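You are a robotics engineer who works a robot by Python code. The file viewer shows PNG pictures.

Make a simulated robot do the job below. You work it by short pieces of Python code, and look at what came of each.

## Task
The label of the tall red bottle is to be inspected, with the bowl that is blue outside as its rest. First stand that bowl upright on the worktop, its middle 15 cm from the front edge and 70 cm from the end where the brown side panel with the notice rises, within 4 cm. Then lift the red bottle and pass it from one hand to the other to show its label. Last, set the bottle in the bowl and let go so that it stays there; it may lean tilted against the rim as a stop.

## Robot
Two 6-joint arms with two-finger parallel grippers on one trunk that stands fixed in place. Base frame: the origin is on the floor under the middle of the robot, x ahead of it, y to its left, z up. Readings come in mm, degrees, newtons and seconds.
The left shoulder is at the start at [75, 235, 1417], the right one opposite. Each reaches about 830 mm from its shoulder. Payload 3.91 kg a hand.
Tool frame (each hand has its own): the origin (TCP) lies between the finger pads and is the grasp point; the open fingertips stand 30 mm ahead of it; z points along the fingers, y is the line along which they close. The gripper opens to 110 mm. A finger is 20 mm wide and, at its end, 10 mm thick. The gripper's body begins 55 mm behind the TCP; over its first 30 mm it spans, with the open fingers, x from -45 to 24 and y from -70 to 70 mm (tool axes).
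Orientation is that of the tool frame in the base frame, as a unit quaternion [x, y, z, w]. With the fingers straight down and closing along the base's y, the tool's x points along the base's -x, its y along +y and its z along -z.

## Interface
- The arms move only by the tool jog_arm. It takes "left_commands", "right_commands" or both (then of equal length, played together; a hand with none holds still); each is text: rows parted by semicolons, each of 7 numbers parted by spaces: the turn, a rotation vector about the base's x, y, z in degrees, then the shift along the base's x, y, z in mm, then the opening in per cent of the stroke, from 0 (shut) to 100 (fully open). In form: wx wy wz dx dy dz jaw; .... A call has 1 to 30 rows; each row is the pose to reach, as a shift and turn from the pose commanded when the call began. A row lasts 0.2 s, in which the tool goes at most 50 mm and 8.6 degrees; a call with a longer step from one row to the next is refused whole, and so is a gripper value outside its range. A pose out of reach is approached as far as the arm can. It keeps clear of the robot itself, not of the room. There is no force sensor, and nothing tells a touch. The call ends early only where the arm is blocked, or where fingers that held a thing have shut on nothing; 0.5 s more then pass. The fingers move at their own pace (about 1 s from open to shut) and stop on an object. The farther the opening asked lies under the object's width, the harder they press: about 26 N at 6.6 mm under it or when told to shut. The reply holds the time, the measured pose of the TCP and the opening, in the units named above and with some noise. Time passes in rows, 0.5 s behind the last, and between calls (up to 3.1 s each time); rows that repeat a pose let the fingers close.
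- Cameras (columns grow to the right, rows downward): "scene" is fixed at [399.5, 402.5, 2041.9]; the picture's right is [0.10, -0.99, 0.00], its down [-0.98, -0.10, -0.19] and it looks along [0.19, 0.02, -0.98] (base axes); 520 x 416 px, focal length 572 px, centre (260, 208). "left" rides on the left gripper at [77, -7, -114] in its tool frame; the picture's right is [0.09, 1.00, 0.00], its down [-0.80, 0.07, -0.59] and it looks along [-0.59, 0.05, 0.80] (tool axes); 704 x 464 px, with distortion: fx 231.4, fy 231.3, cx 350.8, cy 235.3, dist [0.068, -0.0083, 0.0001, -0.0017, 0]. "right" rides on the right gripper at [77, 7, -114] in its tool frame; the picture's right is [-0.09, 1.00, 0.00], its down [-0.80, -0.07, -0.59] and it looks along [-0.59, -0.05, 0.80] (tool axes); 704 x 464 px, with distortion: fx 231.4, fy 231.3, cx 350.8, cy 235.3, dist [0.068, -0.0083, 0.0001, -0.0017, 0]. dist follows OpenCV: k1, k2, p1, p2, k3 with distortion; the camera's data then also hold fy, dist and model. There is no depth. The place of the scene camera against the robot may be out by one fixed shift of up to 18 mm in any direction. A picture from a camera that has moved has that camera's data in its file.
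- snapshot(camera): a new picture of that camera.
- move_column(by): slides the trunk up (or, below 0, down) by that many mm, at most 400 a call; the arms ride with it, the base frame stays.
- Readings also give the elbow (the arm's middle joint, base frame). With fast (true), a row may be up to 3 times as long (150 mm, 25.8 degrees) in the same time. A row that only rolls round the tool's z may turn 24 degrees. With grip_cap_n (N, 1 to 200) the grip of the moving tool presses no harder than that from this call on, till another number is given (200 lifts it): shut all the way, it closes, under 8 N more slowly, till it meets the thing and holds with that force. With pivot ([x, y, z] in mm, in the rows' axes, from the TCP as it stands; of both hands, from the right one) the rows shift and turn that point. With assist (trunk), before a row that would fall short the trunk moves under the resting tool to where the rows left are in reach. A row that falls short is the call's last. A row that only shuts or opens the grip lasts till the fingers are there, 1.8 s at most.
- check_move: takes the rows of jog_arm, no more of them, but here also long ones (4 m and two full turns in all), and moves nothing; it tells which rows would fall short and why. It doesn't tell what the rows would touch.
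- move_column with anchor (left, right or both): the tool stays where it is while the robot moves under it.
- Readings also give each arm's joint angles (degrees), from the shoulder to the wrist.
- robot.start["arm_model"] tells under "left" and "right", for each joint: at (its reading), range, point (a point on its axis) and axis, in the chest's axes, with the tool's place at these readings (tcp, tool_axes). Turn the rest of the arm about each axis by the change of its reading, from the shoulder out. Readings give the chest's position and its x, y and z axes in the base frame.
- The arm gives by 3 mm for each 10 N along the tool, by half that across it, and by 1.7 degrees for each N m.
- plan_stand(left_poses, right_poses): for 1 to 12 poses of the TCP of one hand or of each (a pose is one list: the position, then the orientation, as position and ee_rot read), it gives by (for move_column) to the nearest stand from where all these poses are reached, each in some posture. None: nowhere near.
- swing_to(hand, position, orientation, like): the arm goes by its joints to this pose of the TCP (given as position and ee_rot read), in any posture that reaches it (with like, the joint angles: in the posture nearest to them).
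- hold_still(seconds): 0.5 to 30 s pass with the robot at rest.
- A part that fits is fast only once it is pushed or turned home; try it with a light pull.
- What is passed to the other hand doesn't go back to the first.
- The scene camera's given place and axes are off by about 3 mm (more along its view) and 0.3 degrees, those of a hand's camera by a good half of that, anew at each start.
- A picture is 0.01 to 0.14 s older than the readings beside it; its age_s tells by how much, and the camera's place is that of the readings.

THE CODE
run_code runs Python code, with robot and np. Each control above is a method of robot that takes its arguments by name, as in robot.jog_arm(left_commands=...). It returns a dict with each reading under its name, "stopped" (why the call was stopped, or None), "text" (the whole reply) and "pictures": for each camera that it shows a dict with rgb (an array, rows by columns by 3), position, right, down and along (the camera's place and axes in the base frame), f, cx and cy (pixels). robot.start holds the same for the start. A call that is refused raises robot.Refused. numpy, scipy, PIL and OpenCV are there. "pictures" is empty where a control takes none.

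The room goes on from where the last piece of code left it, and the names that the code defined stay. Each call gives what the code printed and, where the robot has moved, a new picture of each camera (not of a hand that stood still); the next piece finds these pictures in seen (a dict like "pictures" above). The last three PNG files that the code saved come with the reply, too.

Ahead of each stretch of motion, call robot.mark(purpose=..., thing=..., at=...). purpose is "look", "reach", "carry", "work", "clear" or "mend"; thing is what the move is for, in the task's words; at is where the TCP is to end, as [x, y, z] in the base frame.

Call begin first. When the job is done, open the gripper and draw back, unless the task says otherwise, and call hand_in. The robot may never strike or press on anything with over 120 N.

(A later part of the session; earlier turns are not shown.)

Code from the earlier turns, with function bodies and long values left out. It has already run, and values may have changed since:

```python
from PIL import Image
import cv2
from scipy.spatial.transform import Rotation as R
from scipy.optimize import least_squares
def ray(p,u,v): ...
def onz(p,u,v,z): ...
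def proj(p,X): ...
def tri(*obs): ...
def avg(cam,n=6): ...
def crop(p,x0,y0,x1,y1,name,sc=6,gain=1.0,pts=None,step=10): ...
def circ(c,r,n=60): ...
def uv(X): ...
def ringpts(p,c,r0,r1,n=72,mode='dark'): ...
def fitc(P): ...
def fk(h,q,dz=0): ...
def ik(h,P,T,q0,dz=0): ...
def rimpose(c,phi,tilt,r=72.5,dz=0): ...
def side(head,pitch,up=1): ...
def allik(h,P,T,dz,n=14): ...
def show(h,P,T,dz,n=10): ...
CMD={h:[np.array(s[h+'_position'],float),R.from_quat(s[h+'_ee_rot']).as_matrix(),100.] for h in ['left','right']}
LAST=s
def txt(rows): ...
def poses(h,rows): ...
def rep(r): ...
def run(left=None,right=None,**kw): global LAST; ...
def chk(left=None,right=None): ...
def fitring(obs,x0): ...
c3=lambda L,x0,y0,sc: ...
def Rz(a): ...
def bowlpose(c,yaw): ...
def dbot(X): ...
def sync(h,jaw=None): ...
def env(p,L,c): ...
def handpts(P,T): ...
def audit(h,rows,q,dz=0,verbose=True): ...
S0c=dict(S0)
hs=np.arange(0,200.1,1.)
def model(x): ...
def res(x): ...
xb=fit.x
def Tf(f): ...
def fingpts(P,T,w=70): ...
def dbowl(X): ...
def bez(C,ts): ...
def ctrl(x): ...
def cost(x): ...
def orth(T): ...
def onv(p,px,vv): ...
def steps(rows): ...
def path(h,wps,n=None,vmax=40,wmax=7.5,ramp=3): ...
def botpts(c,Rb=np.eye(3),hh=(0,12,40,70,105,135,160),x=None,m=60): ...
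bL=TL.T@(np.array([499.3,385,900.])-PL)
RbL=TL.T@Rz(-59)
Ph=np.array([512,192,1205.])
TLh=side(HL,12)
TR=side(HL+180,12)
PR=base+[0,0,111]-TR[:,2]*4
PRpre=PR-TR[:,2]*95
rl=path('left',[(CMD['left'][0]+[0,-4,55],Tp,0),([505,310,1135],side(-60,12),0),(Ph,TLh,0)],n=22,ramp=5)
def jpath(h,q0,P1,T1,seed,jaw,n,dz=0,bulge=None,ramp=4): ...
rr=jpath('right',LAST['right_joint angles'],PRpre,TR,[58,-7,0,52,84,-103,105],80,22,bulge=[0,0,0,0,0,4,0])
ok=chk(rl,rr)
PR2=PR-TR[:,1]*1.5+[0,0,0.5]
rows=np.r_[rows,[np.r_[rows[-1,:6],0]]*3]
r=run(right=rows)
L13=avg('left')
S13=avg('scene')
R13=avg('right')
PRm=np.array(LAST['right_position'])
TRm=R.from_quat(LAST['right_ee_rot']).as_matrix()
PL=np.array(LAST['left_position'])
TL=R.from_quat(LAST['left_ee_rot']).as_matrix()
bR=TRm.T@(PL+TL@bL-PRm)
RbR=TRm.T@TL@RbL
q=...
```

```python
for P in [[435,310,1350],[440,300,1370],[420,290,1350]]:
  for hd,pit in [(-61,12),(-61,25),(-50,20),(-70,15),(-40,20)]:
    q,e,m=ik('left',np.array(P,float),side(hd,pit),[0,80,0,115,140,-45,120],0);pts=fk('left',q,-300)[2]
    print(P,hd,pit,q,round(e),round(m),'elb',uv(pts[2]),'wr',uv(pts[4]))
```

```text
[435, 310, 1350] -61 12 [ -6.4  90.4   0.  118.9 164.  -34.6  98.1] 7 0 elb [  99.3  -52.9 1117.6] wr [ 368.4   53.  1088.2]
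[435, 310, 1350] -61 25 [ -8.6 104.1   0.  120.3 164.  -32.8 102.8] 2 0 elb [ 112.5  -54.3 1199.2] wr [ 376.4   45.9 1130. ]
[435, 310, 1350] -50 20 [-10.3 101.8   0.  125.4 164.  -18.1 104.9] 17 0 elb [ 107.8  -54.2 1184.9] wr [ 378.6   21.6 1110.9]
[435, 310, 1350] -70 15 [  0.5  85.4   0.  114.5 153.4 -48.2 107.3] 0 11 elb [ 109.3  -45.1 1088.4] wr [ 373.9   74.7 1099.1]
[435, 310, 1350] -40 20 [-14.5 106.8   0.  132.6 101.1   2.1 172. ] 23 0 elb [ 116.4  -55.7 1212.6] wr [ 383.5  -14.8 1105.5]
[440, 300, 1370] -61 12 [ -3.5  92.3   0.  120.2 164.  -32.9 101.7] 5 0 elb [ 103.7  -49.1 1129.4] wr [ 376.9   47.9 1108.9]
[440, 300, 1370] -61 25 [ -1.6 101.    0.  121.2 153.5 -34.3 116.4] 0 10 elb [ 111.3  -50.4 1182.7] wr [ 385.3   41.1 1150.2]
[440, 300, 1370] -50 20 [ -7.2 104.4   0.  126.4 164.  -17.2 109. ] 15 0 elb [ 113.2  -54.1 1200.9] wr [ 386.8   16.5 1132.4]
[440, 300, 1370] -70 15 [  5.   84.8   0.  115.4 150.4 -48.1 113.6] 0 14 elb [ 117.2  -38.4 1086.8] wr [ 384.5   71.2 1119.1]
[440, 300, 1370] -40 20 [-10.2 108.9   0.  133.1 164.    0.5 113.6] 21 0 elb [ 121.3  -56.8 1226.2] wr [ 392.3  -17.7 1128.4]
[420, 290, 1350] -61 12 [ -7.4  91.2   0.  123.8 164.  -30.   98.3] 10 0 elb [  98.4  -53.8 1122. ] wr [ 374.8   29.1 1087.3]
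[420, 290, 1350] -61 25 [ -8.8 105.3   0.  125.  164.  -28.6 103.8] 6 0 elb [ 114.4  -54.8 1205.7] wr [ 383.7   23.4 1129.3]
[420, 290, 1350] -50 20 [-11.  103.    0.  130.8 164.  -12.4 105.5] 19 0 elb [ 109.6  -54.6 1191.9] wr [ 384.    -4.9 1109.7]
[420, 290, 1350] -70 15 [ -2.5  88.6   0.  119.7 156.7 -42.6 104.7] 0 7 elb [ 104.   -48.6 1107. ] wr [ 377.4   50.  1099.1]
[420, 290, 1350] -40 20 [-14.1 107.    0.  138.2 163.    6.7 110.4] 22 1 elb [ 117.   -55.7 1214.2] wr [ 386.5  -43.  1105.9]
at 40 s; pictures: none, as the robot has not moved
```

```python
for P,hd,pit in [([455,300,1235],-70,15),([450,295,1238],-72,18)]:
    q=LAST['left_joint angles']
    for dz in [0,-60,-120,-180,-240,-300,-330]:
        q,e,m=ik('left',np.array(P,float),side(hd,pit),q,dz);print('L',P,dz,q,round(e),round(m),uv(fk('left',q,dz)[2][2]))
```

```text
L [455, 300, 1235] 0 [  2.8  58.5   0.  107.5 125.2 -59.9 113.5] 0 36 [ 153.6  -72.4 1234.9]
L [455, 300, 1235] -60 [  5.5  67.5   0.  111.2 132.2 -55.6 117.7] 0 32 [ 142.2  -49.1 1225.5]
L [455, 300, 1235] -120 [  9.2  76.5   0.  112.9 140.  -52.7 120.4] 0 24 [ 135.7  -32.7 1219.9]
L [455, 300, 1235] -180 [ 14.6  83.8   0.  112.5 146.8 -52.2 123.5] 0 17 [ 135.2  -23.8 1207.8]
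L [455, 300, 1235] -240 [ 23.3  86.9   0.  110.3 148.4 -55.2 130.7] 0 16 [ 143.9  -15.7 1174.9]
L [455, 300, 1235] -300 [ 36.1  84.5   0.  106.3 143.7 -62.  142.8] 0 20 [ 169.3    1.  1119.8]
L [455, 300, 1235] -330 [ 43.6  81.9   0.  103.7 140.1 -66.5 149.3] 0 23 [ 189.4   12.4 1090.7]
L [450, 295, 1238] 0 [  4.   59.2   0.  108.9 122.8 -62.1 116.4] 0 35 [ 155.9  -67.2 1239.2]
L [450, 295, 1238] -60 [  7.1  68.1   0.  112.2 129.8 -58.2 120.8] 0 32 [ 145.8  -44.2 1229.8]
L [450, 295, 1238] -120 [ 11.4  76.5   0.  113.4 137.3 -55.9 123.9] 0 27 [ 140.7  -28.2 1222.2]
L [450, 295, 1238] -180 [ 17.7  82.9   0.  112.7 143.1 -56.2 127.9] 0 21 [ 142.3  -18.7 1205.5]
L [450, 295, 1238] -240 [ 27.3  84.8   0.  110.1 144.  -60.1 135.7] 0 20 [ 154.8   -8.4 1168. ]
L [450, 295, 1238] -300 [ 40.5  81.8   0.  105.8 140.  -67.6 147.1] 0 24 [ 184.9    9.9 1114.3]
L [450, 295, 1238] -330 [ 47.9  79.1   0.  102.9 137.1 -72.3 152.9] 0 19 [ 206.7   20.8 1087.9]
at 40 s; pictures: none, as the robot has not moved
```

```python
Ppark=np.array([450,298,1238.]);Tpark=side(-71,16)
robot.mark(purpose='clear',thing='the tall red bottle',at=[float(v) for v in Ppark])
CMD['left'][2]=76
rows=path('left',[(Ph-TLh[:,2]*55,side(-62,12.4),76),(Ppark,Tpark,85)],vmax=32)
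rows=np.r_[[[0,0,0,0,0,0,76]],rows]
CMD['left'][2]=0
chk(rows)
r=run(rows)
if r['stopped']: sync('left')
L14=avg('left');S14=avg('scene');R14=avg('right')
def heldpts():
    P=np.array(LAST['right_position']);T=R.from_quat(LAST['right_ee_rot']).as_matrix();return botpts(P+T@bR,T@RbR)
crop(L14,180,0,480,270,'a.png',5,1.4,pts=heldpts(),step=20)
Image.fromarray(np.concatenate([R13['rgb'][:300,230:470],R14['rgb'][:300,230:470]],1)).resize((960,600)).save('b.png')
```

```text
every row is in reach
t 43.1 stopped None chest [5.4, 4.1, 1416.3]
left [447.6, 299.7, 1241.3] err [-2.4  1.7  3.3] [-0.2  0.  -0.2] open 92.6 q [1.3, 61.5, 0.0, 110.5, 126.9, -58.5, 113.6] elb [105.5, 541.7, 1250.9]
right [513.8, 186.1, 1255.6] err [-0.4  0.5  0.9] [-0.4  0.4 -0.1] open 49.6 q [52.7, -18.0, 0.0, 59.1, 74.0, -99.4, 108.6] elb [343.5, -89.6, 1217.9]
at 43 s; pictures: scene, left, a.png, b.png
```

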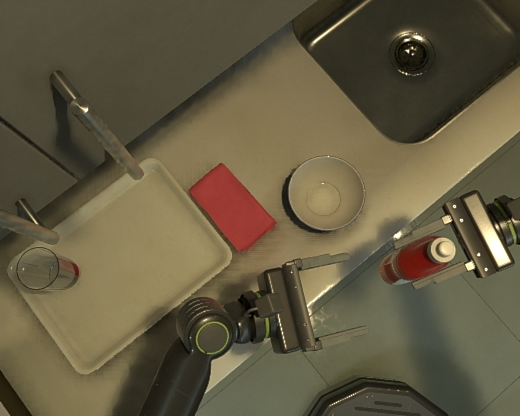

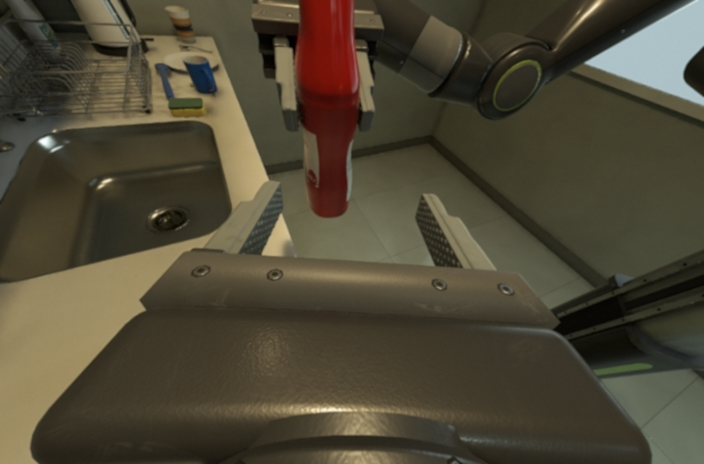

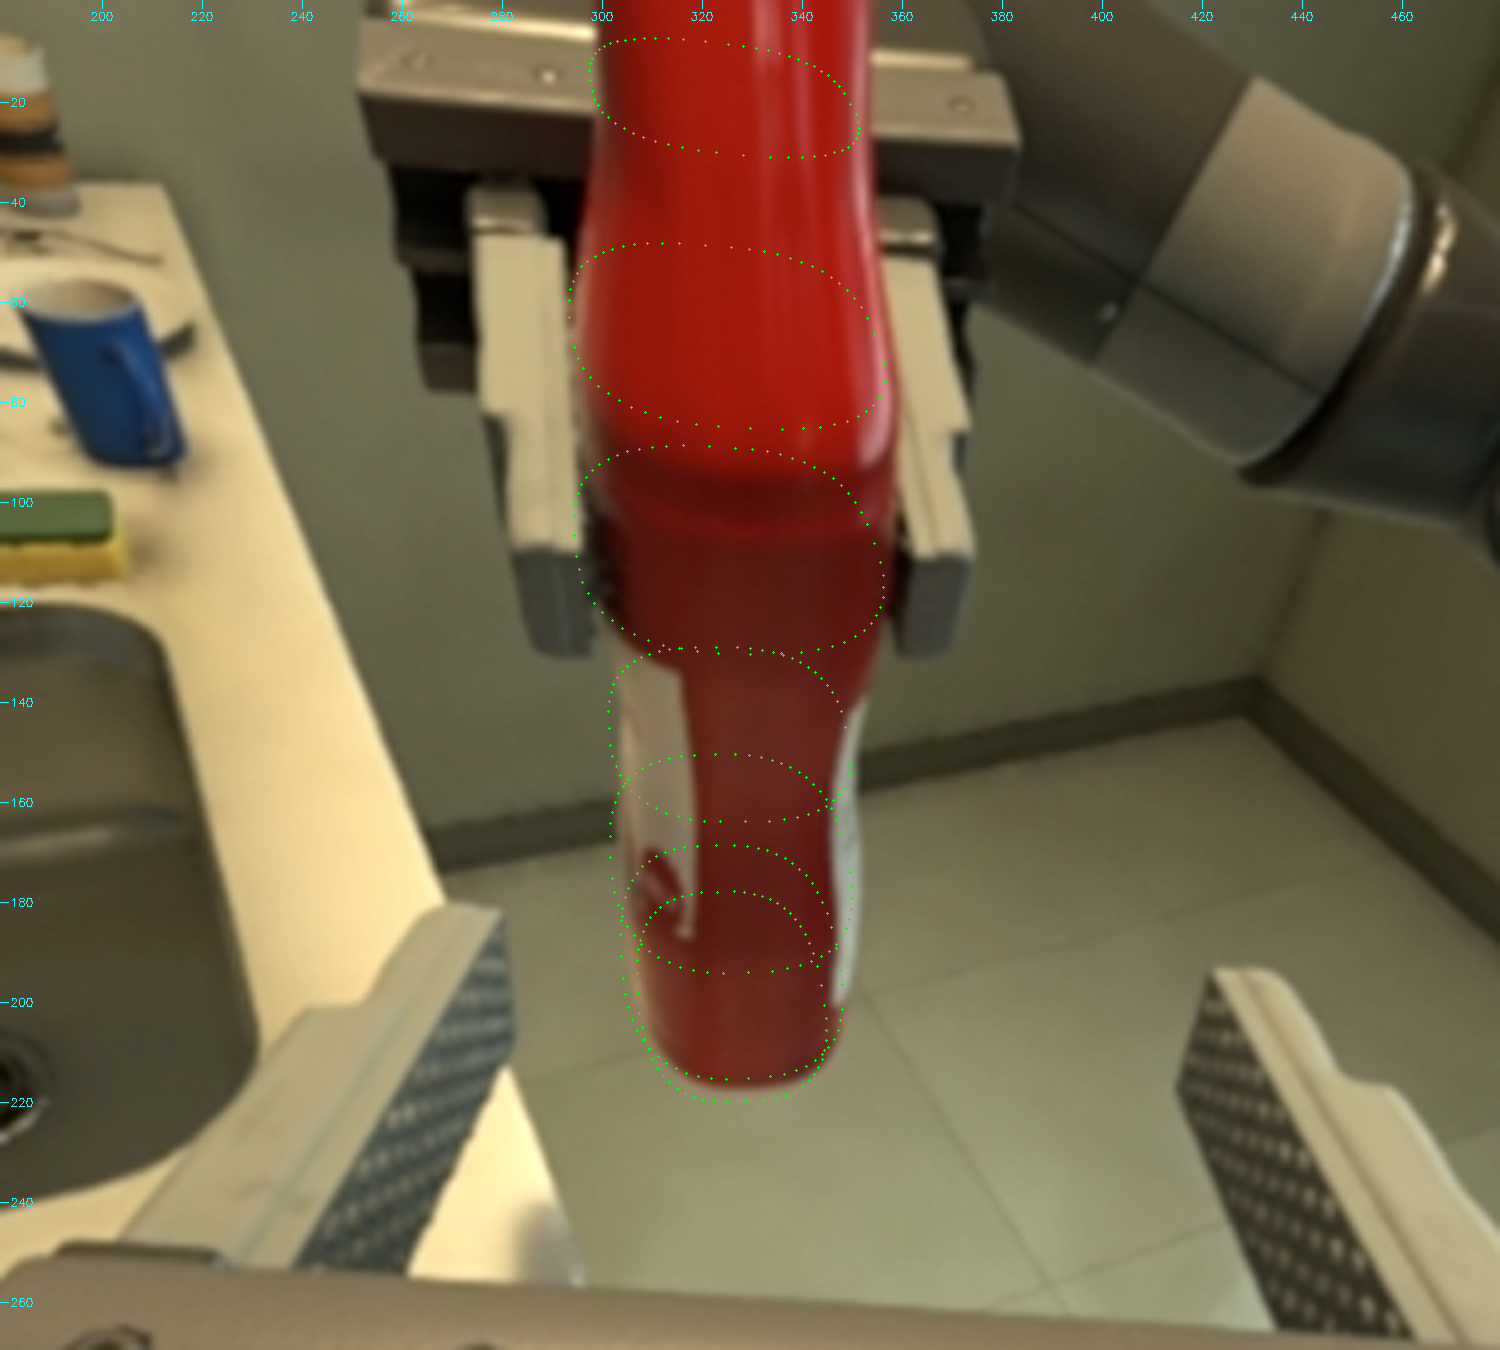

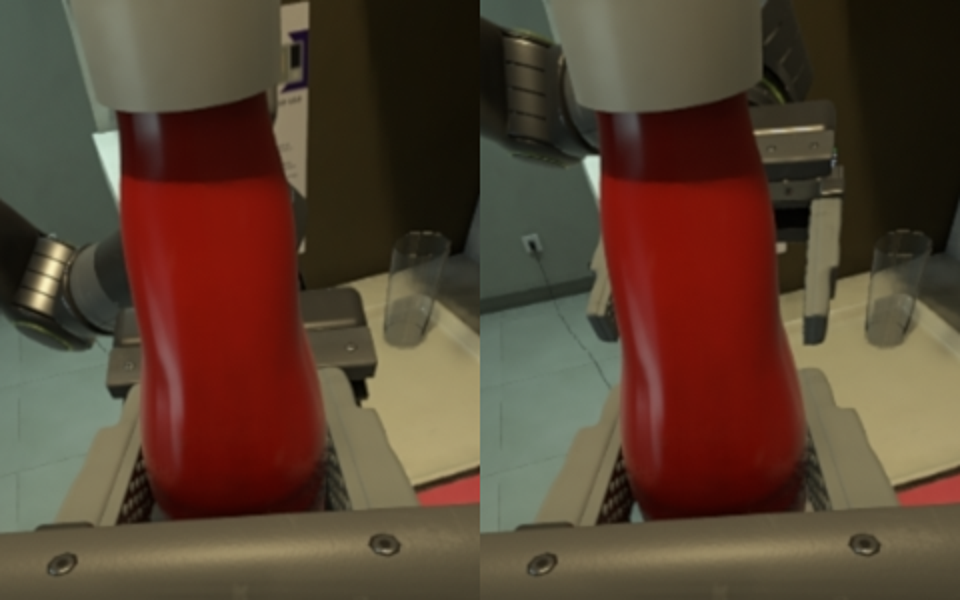

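```python
robot.mark(purpose='carry',thing='the tall red bottle',at=[651,297,1028])
r=robot.move_column(by=-135);LAST=r
for h in CMD: CMD[h][0]=CMD[h][0]+[0,0,-135]
rep(r)
if not r['stopped']:
    r=robot.move_column(by=-180,anchor='both');LAST=r;rep(r);print(r['text'])
```

```text
t 45.3 stopped None chest [6.0, 3.8, 1281.5]
left [448.0, 298.0, 1108.0] err [-2.  0.  5.] [-0.2  0.  -0.2] open 92.6 q [1.4, 61.4, 0.0, 110.5, 126.8, -58.5, 113.8] elb [104.8, 543.3, 1115.9]
right [512.2, 184.1, 1121.5] err [-2.  -1.5  1.8] [-0.3  0.3 -0. ] open 49.6 q [52.9, -17.9, 0.0, 58.9, 74.0, -99.3, 108.5] elb [344.1, -92.6, 1086.4]
t 48.4 stopped None chest [5.1, 2.3, 1103.3]
left [449.0, 297.5, 1105.6] err [-1.  -0.5  2.6] [-0.1  0.2 -0.2] open 92.6 q [13.2, 88.3, 0.0, 114.3, 151.4, -51.0, 121.0] elb [125.9, 583.3, 1101.7]
right [512.0, 184.5, 1121.0] err [-2.2 -1.1  1.3] [-0.5  0.3 -0.2] open 49.6 q [70.3, -13.8, 0.0, 64.7, 85.2, -97.4, 130.2] elb [392.8, -92.4, 990.7]
t: 48.4
left_position: [449.0, 297.5, 1105.6]
left_ee_rot: [0.65, -0.464, 0.489, 0.352]
left_opening: 92.6
left_joint angles: [13.2, 88.3, 0.0, 114.3, 151.4, -51.0, 121.0]
left_elbow: [125.9, 583.3, 1101.7]
right_position: [512.0, 184.5, 1121.0]
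right_ee_rot: [0.399, 0.669, 0.317, -0.542]
right_opening: 49.6
right_joint angles: [70.3, -13.8, 0.0, 64.7, 85.2, -97.4, 130.2]
right_elbow: [392.8, -92.4, 990.7]
trunk travel left (down, up): [-596.0, 344.0]
chest position: [5.1, 2.3, 1103.3]
chest axes: [[1.0, 0.0, -0.0047], [0.0, 1.0, -0.0029], [0.0047, 0.0029, 1.0]]
at 48 s; pictures: scene, right, left
```

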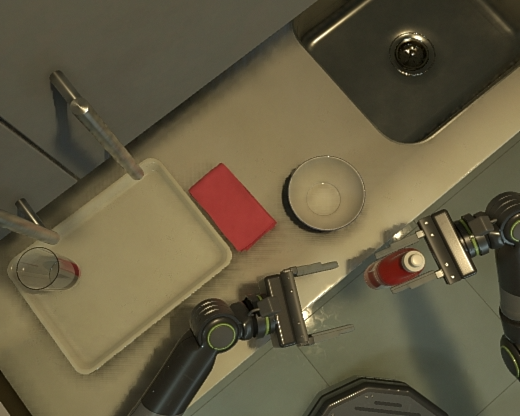

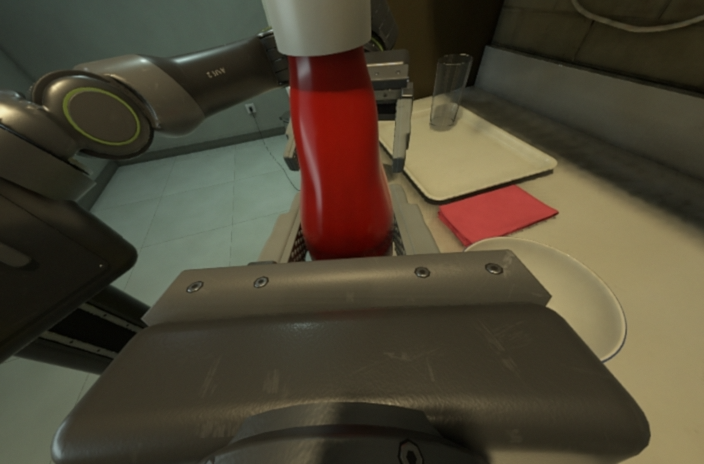

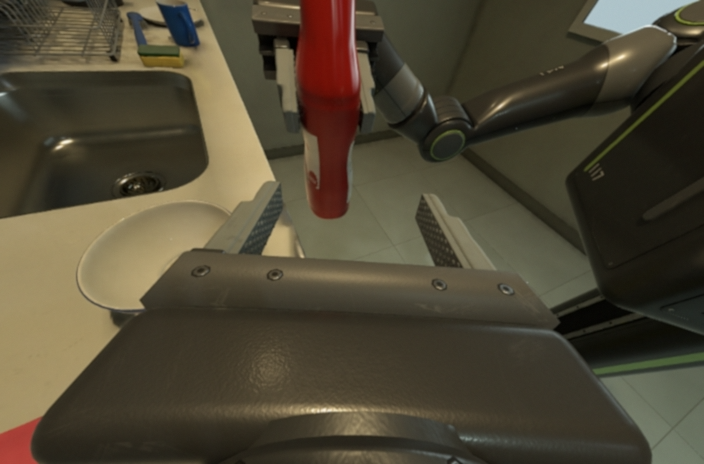

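```python
DZ=-313
bR[1]=0.3
Tb=side(79,12);BOWL=np.array([653.5,302.])
def hp_(c,T): return (np.array(c,float)-T@bR,T,0)
wps=[hp_([590,228,1008],side(100,12)),hp_([646,292,998],side(81,12)),hp_([654,302.5,972],Tb),hp_([654.5,302.5,942],Tb)]
rows=path('right',wps,vmax=26,wmax=5.5);print(len(rows),steps(rows))
q=LAST['right_joint angles']
for P,T in poses('right',rows):
    q,e,m=ik('right',P,T,q,DZ);print(P+T@bR,q,round(e),round(m,1))
ok=chk(right=np.r_[rows,[rows[-1]+[0,0,0,0,0,-30,0]]])
if 'every row' in ok['text']:
    r=run(right=rows)
    if r['stopped']: sync('right')
    L15=avg('left');S15=avg('scene');R15=avg('right')
    S15c=dict(S15);S15c['position']=S15['position']+[3.5,2,0]
    pts=np.r_[heldpts(),circ([*BOWL,970],71.3),circ([*BOWL,914],33.2)]
    crop(L15,0,0,300,330,'a.png',4,1.4,pts=pts,step=20)
    crop(S15c,275,130,395,250,'b.png',9,1.3,pts=pts,step=20)
```

```text
14 (np.float64(23.33769134114992), np.float64(4.596586116003458))
[ 515.5  191.8 1008. ] [ 71.2 -13.3   0.   61.3  85.1 -96.4 127.7] 0 9.7
[ 525.5  194.9 1008. ] [ 71.7 -13.    0.   60.1  84.2 -94.6 127.3] 0 10.0
[ 541.7  201.  1008. ] [ 72.6 -12.7   0.   58.1  82.5 -91.4 126.7] 0 10.3
[ 560.2  209.7 1008. ] [ 73.8 -12.5   0.   55.7  80.3 -87.3 126.4] 0 10.5
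[ 577.6  219.7 1008. ] [ 74.9 -12.7   0.   53.4  77.9 -83.  126.3] 0 10.3
[ 593.7  230.8 1008. ] [ 76.  -13.2   0.   51.3  75.3 -78.5 126.7] 0 9.8
[ 607.7  244.1 1007.3] [ 77.  -14.2   0.   49.2  72.3 -73.7 127.5] 0 8.8
[ 620.5  258.8 1005.8] [ 78.1 -15.4   0.   46.9  69.2 -68.6 128.4] 0 7.6
[ 632.8  274.6 1003.3] [ 79.6 -16.7   0.   43.7  66.3 -63.1 129.3] 0 6.3
[645.4 291.2 998.4] [ 81.8 -17.9   0.   38.7  64.7 -57.1 129.1] 0 5.1
[653.2 301.6 979. ] [ 82.4 -18.9   0.   33.9  65.2 -52.8 126.1] 0 4.1
[654.3 302.5 958.8] [ 80.7 -19.5   0.   33.1  65.7 -51.8 123.6] 0 3.5
[654.5 302.5 946.6] [ 79.6 -19.8   0.   32.7  66.  -51.4 122.1] 0 3.2
[654.5 302.5 942. ] [ 79.2 -19.9   0.   32.5  66.1 -51.2 121.5] 0 3.1
every row is in reach
t 52.1 stopped None chest [5.2, 2.8, 1103.4]
left [448.8, 297.8, 1104.4] err [-1.2 -0.2  1.4] [-0.1  0.2 -0.1] open 92.6 q [13.1, 88.2, 0.0, 114.4, 151.3, -50.9, 121.0] elb [126.0, 581.6, 1097.9]
right [654.4, 296.6, 1056.5] err [ 1.3 -0.3  2.7] [-0.1  0.   0.3] open 49.6 q [77.4, -20.1, 0.0, 37.4, 63.1, -53.0, 124.9] elb [383.8, -49.1, 1024.0]
at 52 s; pictures: scene, right, a.png, b.png
```

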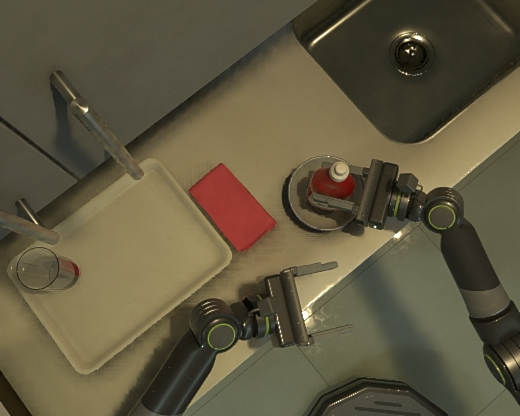

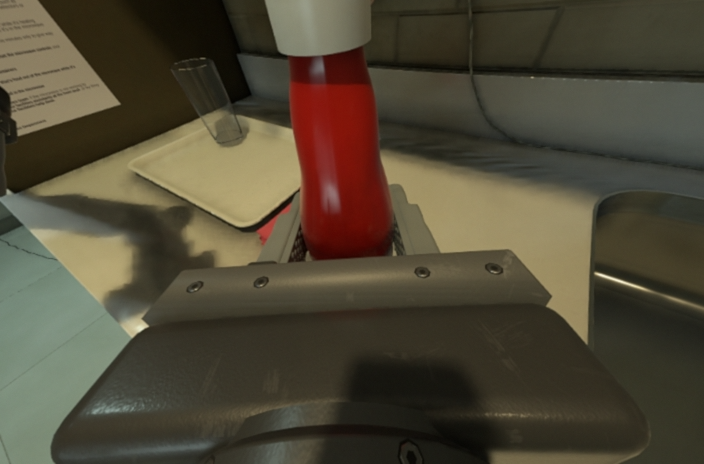

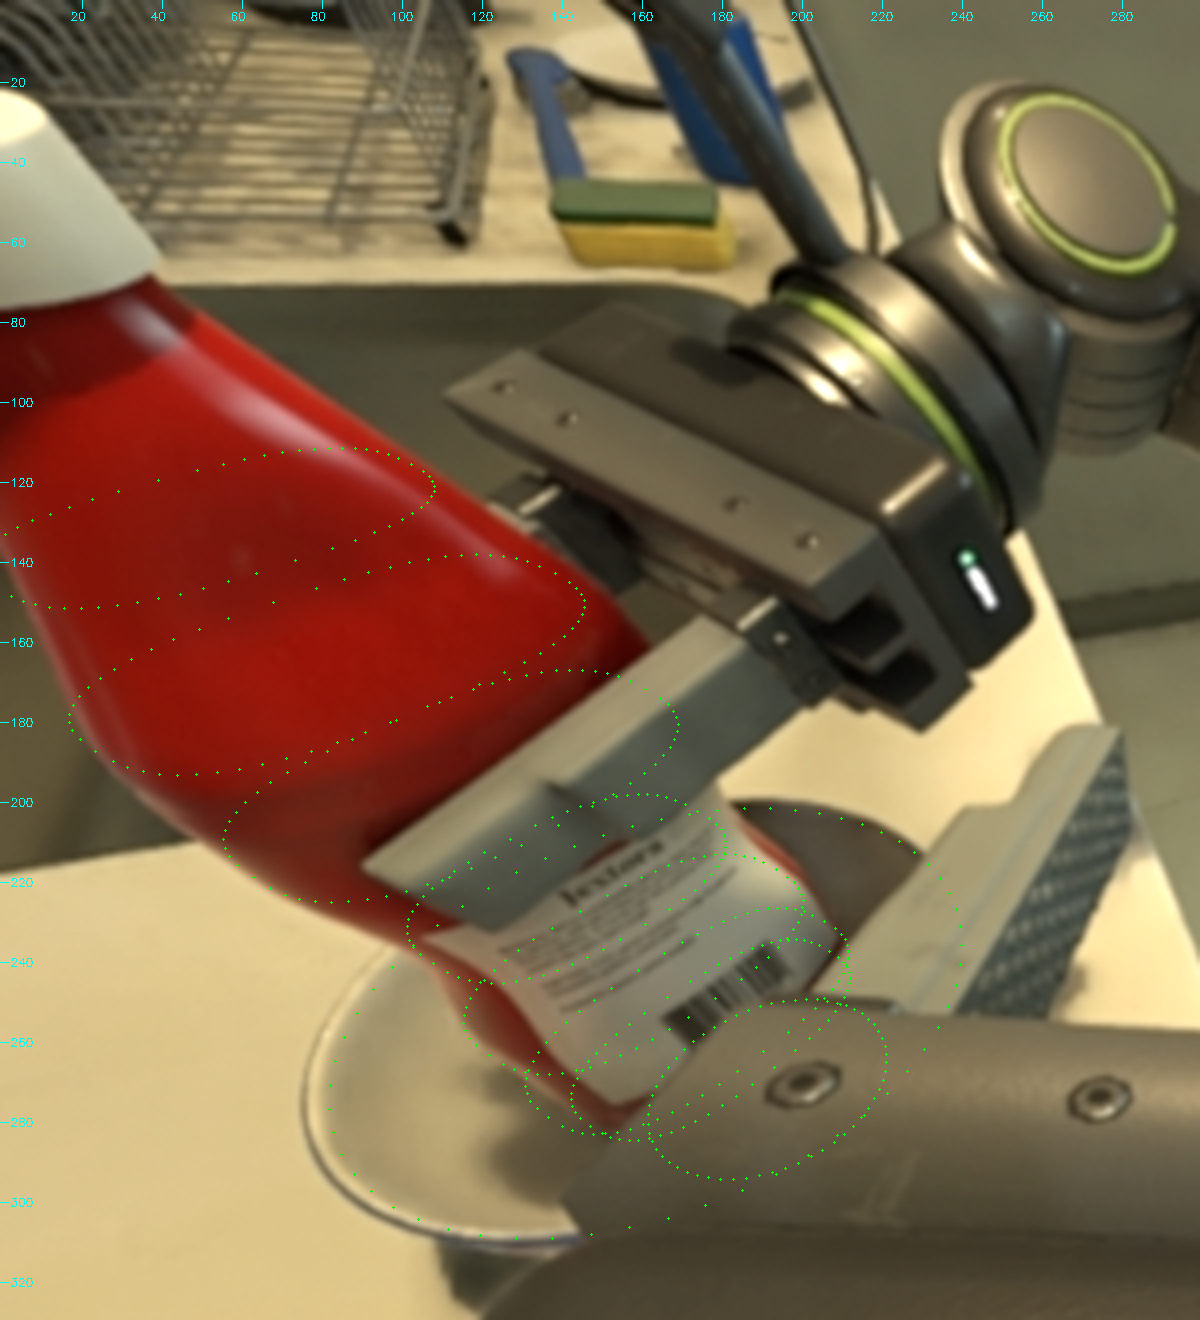

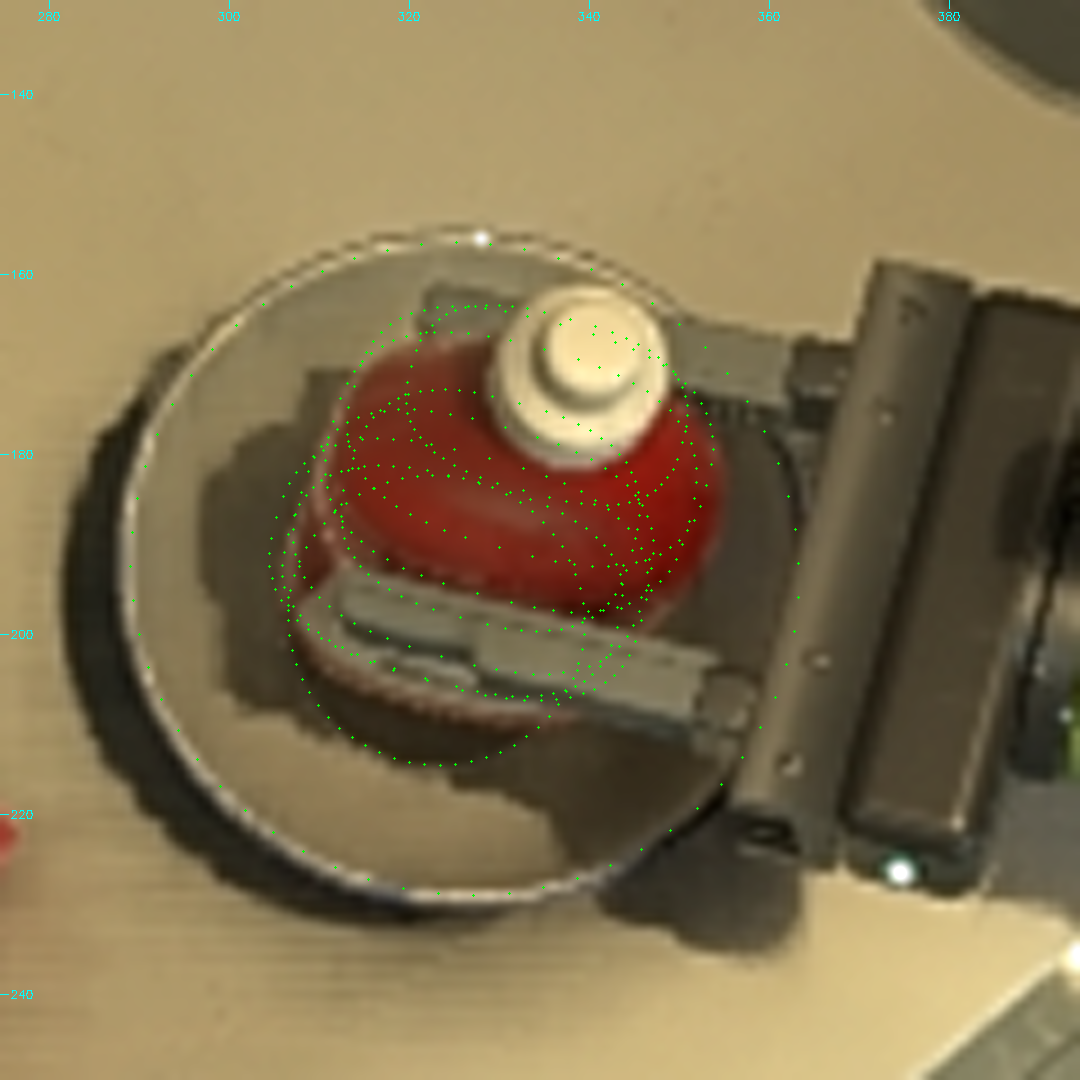

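```python
print('cap at start',onz(S0c,277.6,262,1127),xb[:2])
P=np.array(LAST['right_position']);T=R.from_quat(LAST['right_ee_rot']).as_matrix();b=P+T@bR
print('model base',b,'axis',np.degrees((T@RbR)[:,2]),'cap',onz(S15c,340.2,167.8,b[2]+227))
silS=c3([(440,338),(370,360),(335,410),(313,480),(298,560),(295,620),(325,665),(400,705),(500,728),(570,722),(670,605),(708,555),(724,490),(712,435)],275,130,9)
silL=c3([(200,312),(300,372),(400,440),(490,505),(600,590),(645,640),(0,550),(40,625),(75,710),(120,780),(200,840),(300,905),(400,942),(440,990),(480,1050),(540,1090),(600,1130),(730,810),(790,865),(825,915),(838,950)],0,0,4)
rimL=c3([(395,945),(340,1000),(310,1070),(315,1150),(370,1210),(470,1238),(560,1238),(750,803),(830,812),(900,842)],0,0,4)
def fitpose(obs,b0,R0,free):
    _,yaw,e,a,bb=model(xb)
    def f(v):
        x=np.zeros(6);x[free]=v
        c=b0+x[:3];Rb=R.from_rotvec(x[3:],degrees=True).as_matrix()@R0;o=[]
        for p,L in obs:
            for q in L:
                oo,d=ray(p,*q);oo=Rb.T@(oo-c);d=Rb.T@d;Q=oo+d*((hs-oo[2])/d[2])[:,None]
                k=(np.abs(Q[:,0]/a)**e+np.abs(Q[:,1]/bb)**e)**(1/e);o.append((np.hypot(Q[:,0],Q[:,1])*(1-1/k)).min())
        return np.array(o)
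    r=least_squares(f,np.zeros(len(free))+.01,loss='soft_l1');return r.x,np.sqrt(np.mean(r.fun**2)).round(2)
print('S',fitpose([(S15c,silS)],b,T@RbR,[0,1]),fitpose([(S15c,silS)],b,T@RbR,[0,1,3,4,5]))
print('L',fitpose([(L15,silL)],b,T@RbR,[0,1]),fitpose([(L15,silL)],b,T@RbR,[0,1,3]))
print('rim L',fitc(np.array([onz(L15,*q,970) for q in rimL])))
```

```text
cap at start [ 495.   385.4 1127. ] [497.2 383.2]
model base [655.7 302.  944.7] axis [-0.5  0.  57.3] cap [ 647.8  302.4 1171.7]
S (array([-5.5, -1.9]), np.float64(1.76)) (array([-6.8, -6.1, -2.6,  1.3,  5.7]), np.float64(1.41))
L (array([-3. , -0.5]), np.float64(1.95)) (array([-3.6, -0.5, -0.1]), np.float64(1.98))
rim L [657.4 302.5  72.6]
at 52 s; pictures: none, as the robot has not moved
```

```python
robot.mark(purpose='carry',thing='the tall red bottle',at=[658,298,1028])
rows=np.array([[0,.2,0,1.5,.5,-4,0],[0,.45,0,3.5,1.2,-11,0],[0,.6,0,4.5,1.5,-18,0],[0,.6,0,4.5,1.5,-23,0],[0,.6,0,4.5,1.5,-26,0],[0,.6,0,4.5,1.5,-28,0]])
r=run(right=rows)
if r['stopped']: sync('right')
def look():
    global Lx,Sx,Rx,Sxc
    Lx=avg('left');Sx=avg('scene');Rx=avg('right')
    Sxc=dict(Sx);Sxc['position']=Sx['position']+[3.5,2,0]
    crop(Lx,0,0,300,330,'a.png',4,1.4,step=20)
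    crop(Sxc,275,130,395,250,'b.png',9,1.3,pts=circ([*BOWL,970],71.3),step=20)
    return Lx,Sxc,Rx
L16,S16,R16=look()
print('L',fitpose([(L15,silL)],b,T@RbR,[0,1]))
Image.fromarray(np.concatenate([R15['rgb'][:300,230:470],R16['rgb'][:300,230:470]],1)).resize((960,600)).save('c.png')
```

```text
t 53.6 stopped None chest [5.0, 3.2, 1101.5]
left [448.8, 297.9, 1104.4] err [-1.2 -0.1  1.4] [-0.1  0.2 -0.2] open 92.6 q [13.1, 88.2, 0.0, 114.4, 151.4, -50.9, 121.0] elb [126.0, 581.6, 1097.9]
right [657.5, 299.7, 1025.3] err [-0.1  1.3 -0.5] [-0.3  0.2 -0.1] open 49.6 q [76.9, -20.4, 0.0, 32.3, 66.4, -50.9, 119.2] elb [378.4, -51.6, 1020.9]
L (array([-3. , -0.5]), np.float64(1.95))
at 54 s; pictures: scene, right, a.png, b.png, c.png
```

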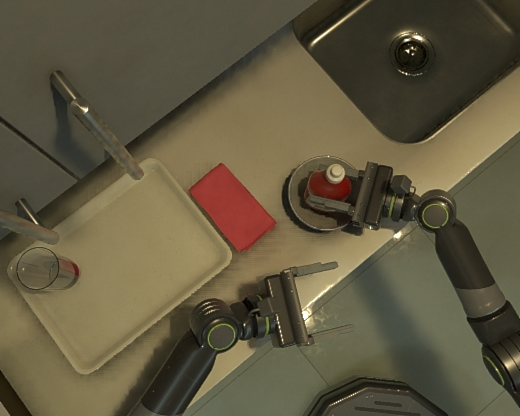

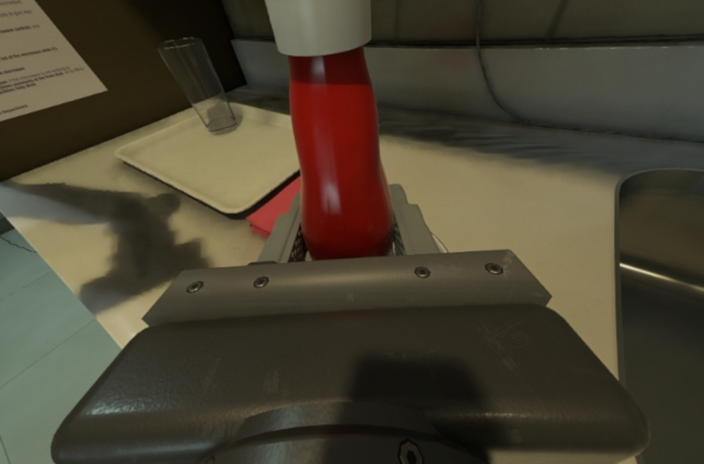

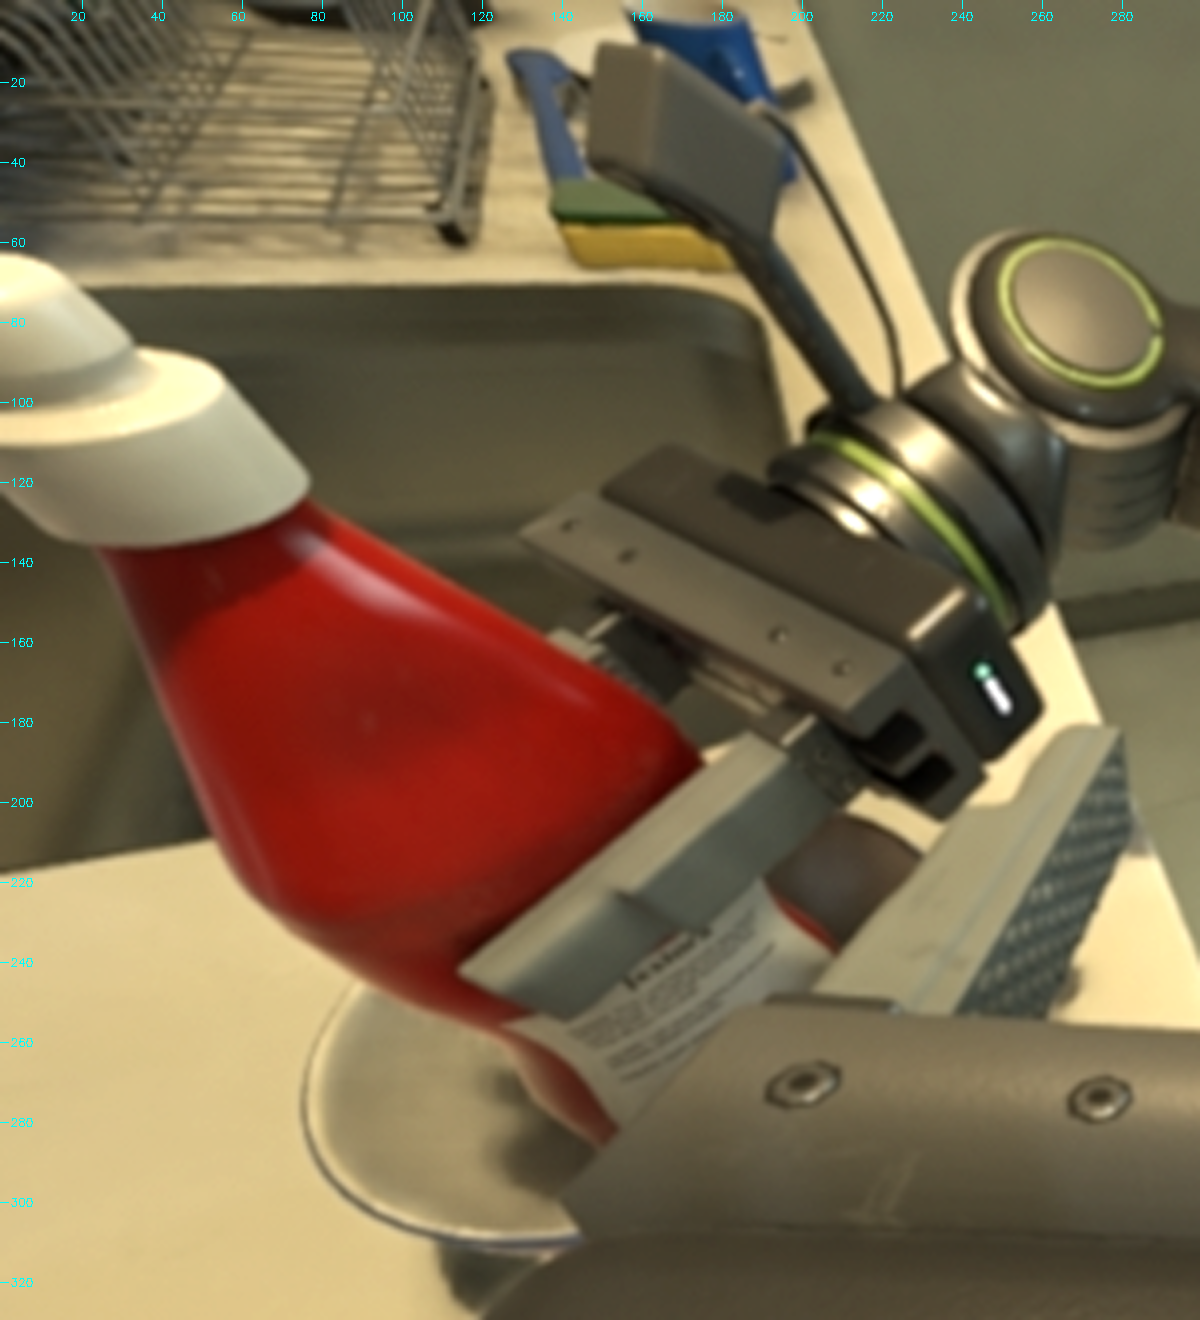

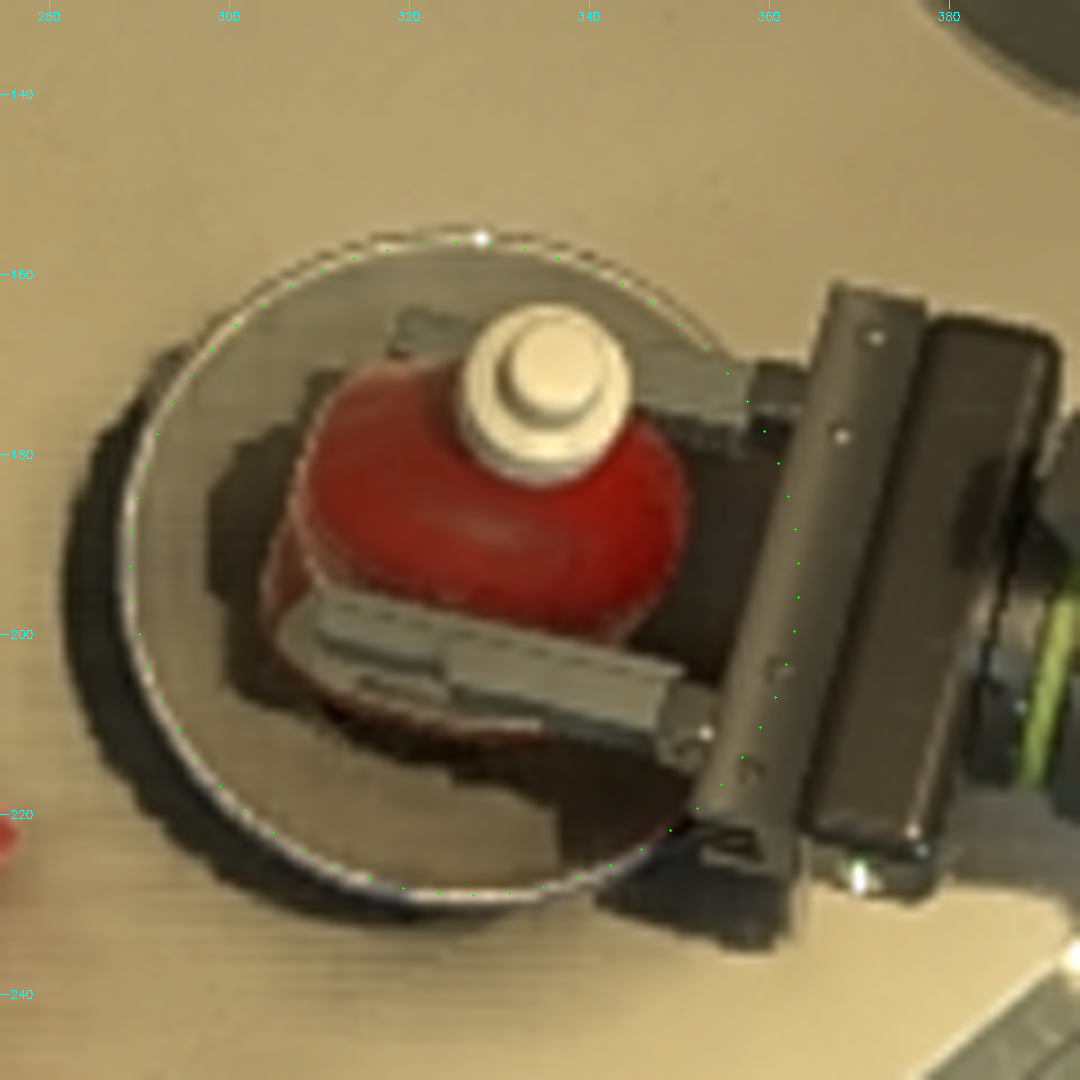

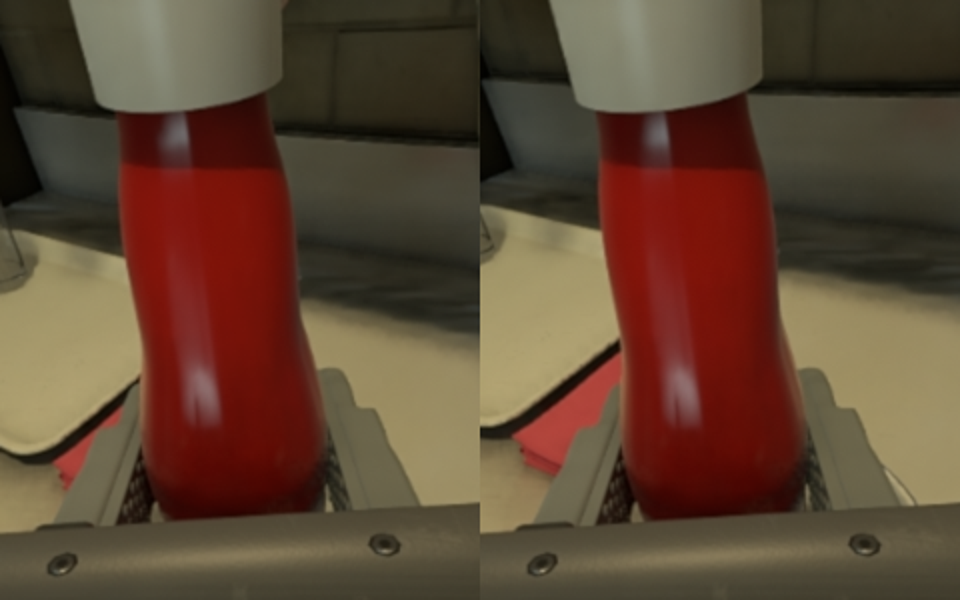

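```python
r=run(right=np.array([[0,0,0,0,-.3,-1.5,0],[0,0,0,0,-.6,-3,0]]))
L17,S17,R17=look()
def flow(A,B,box):
    x0,y0,x1,y1=box
    a=A['rgb'][y0:y1,x0:x1].astype(np.float32).mean(2);b=B['rgb'][y0:y1,x0:x1].astype(np.float32).mean(2)
    W=np.eye(2,3,dtype=np.float32)
    try: _,W=cv2.findTransformECC(a,b,W,cv2.MOTION_TRANSLATION,(3,100,1e-5),None,3)
    except Exception as e: return None
    return [round(float(v),2) for v in W[:,2]]
print('cap in right',flow(R16,R17,(255,10,385,80)),'cap in left',flow(L16,L17,(0,80,90,145)),'rim in left',flow(L16,L17,(65,255,125,320)),'wrist in left',flow(L16,L17,(235,55,300,110)))
```

```text
t 54.5 stopped None chest [5.0, 3.1, 1101.5]
left [448.8, 297.7, 1104.5] err [-1.2 -0.3  1.5] [-0.1  0.2 -0.1] open 92.6 q [13.1, 88.2, 0.0, 114.4, 151.3, -50.9, 121.0] elb [126.0, 581.6, 1097.9]
right [657.3, 298.6, 1023.9] err [-0.3  0.8  1.1] [-0.1  0.1  0.1] open 49.6 q [76.8, -20.4, 0.0, 31.9, 66.8, -50.7, 118.6] elb [378.4, -51.6, 1020.9]
cap in right [0.02, -0.13] cap in left [4.08, 4.22] rim in left [-0.02, -0.09] wrist in left [0.49, 2.4]
at 54 s; pictures: scene, a.png, b.png
```

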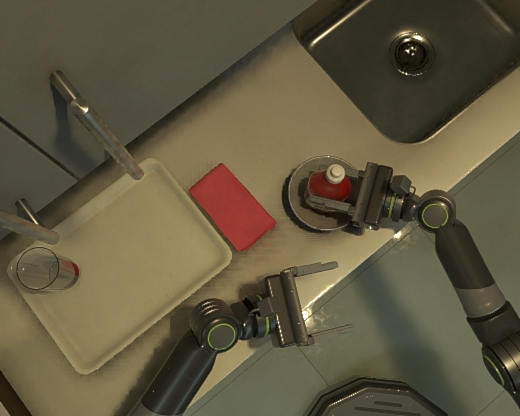

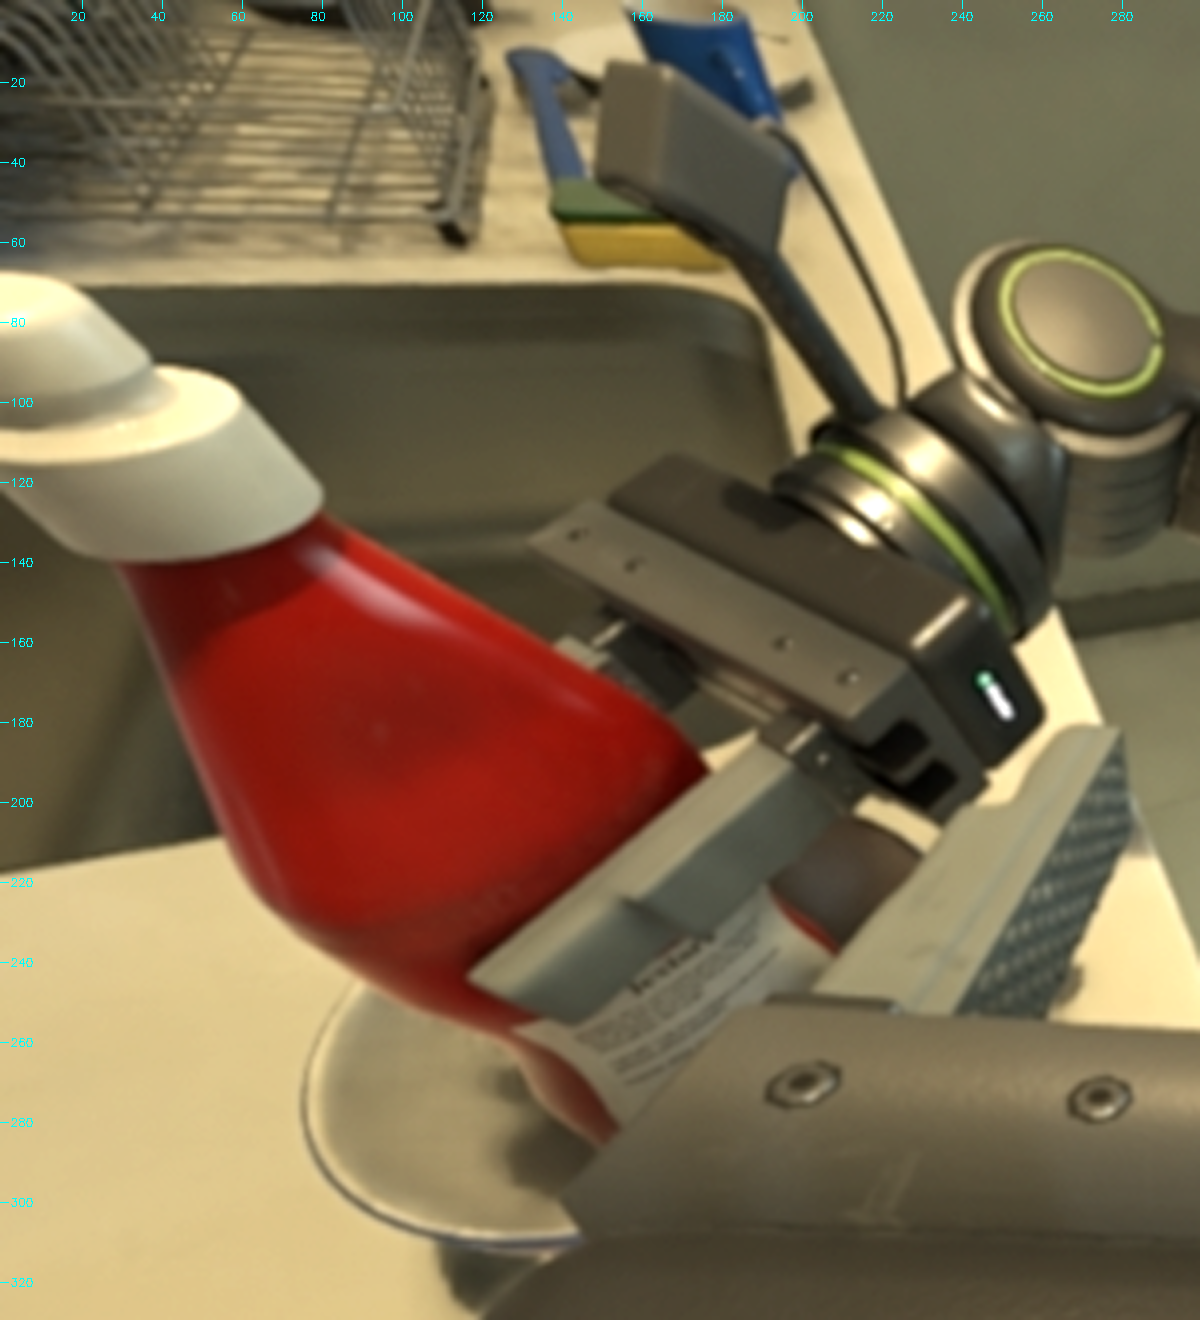

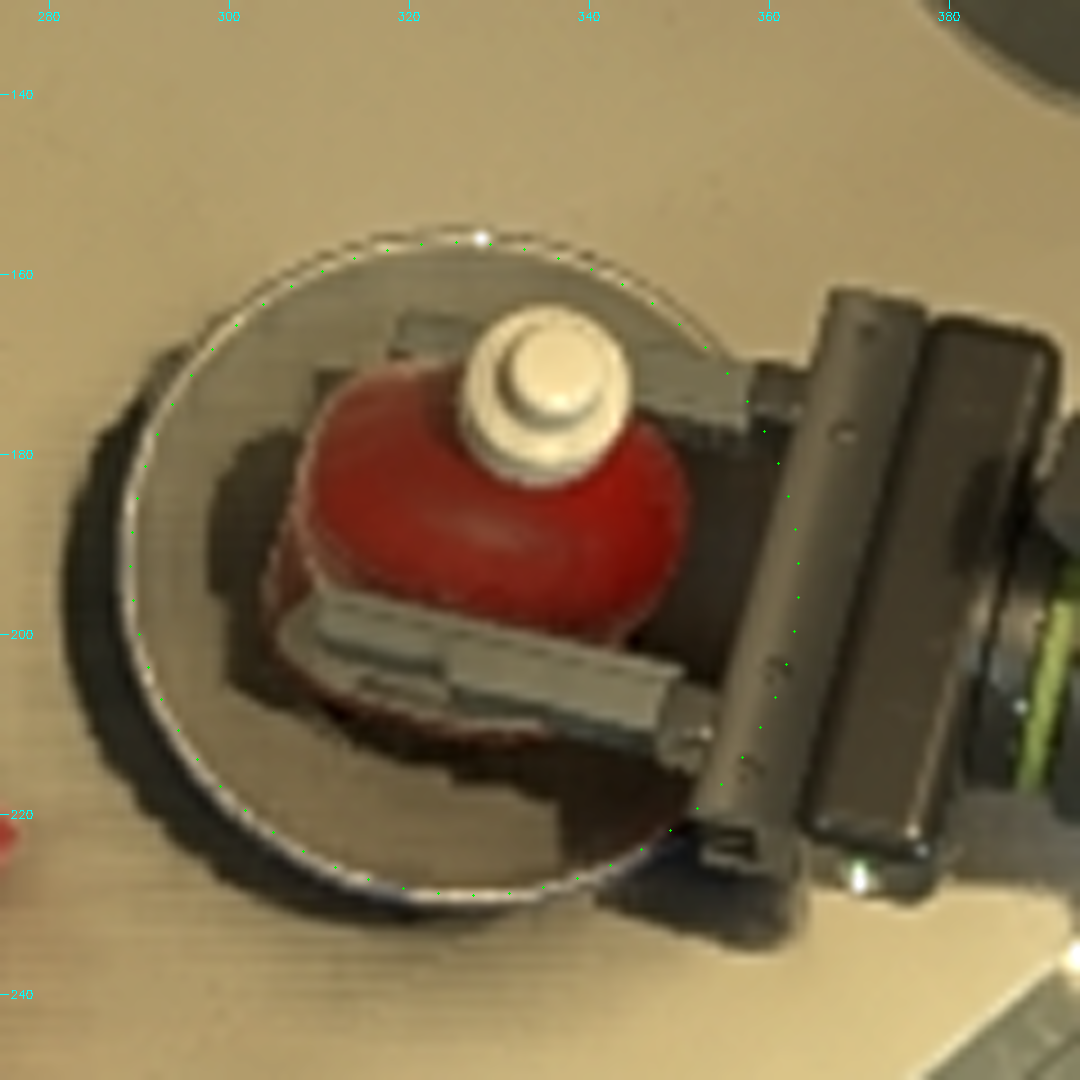

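```python
r=run(right=np.array([[0,0,0,0,0,-1,0],[0,0,0,0,0,-2,0]]))
L18,S18,R18=avg('left'),avg('scene'),avg('right')
print('cap in right',flow(R17,R18,(255,10,385,80)),'cap in left',flow(L17,L18,(0,80,90,145)),'rim in left',flow(L17,L18,(65,255,115,320)),'wrist in left',flow(L17,L18,(235,55,300,110)),'label',flow(L17,L18,(140,245,175,270)))
```

```text
t 55.4 stopped None chest [4.7, 2.9, 1101.6]
left [449.3, 298.3, 1104.4] err [-0.7  0.3  1.4] [-0.1  0.2 -0.1] open 92.6 q [13.3, 87.9, 0.0, 114.2, 151.1, -51.1, 121.2] elb [126.8, 580.7, 1099.4]
right [657.3, 298.3, 1021.4] err [-0.3  0.5  0.6] [-0.3 -0.1 -0. ] open 49.6 q [76.5, -20.4, 0.0, 32.1, 66.6, -50.6, 118.3] elb [381.2, -50.4, 1017.2]
cap in right [0.02, -0.22] cap in left [4.87, 1.27] rim in left [0.92, -0.54] wrist in left [1.51, 0.88] label [1.91, -0.54]
at 55 s; pictures: scene
```

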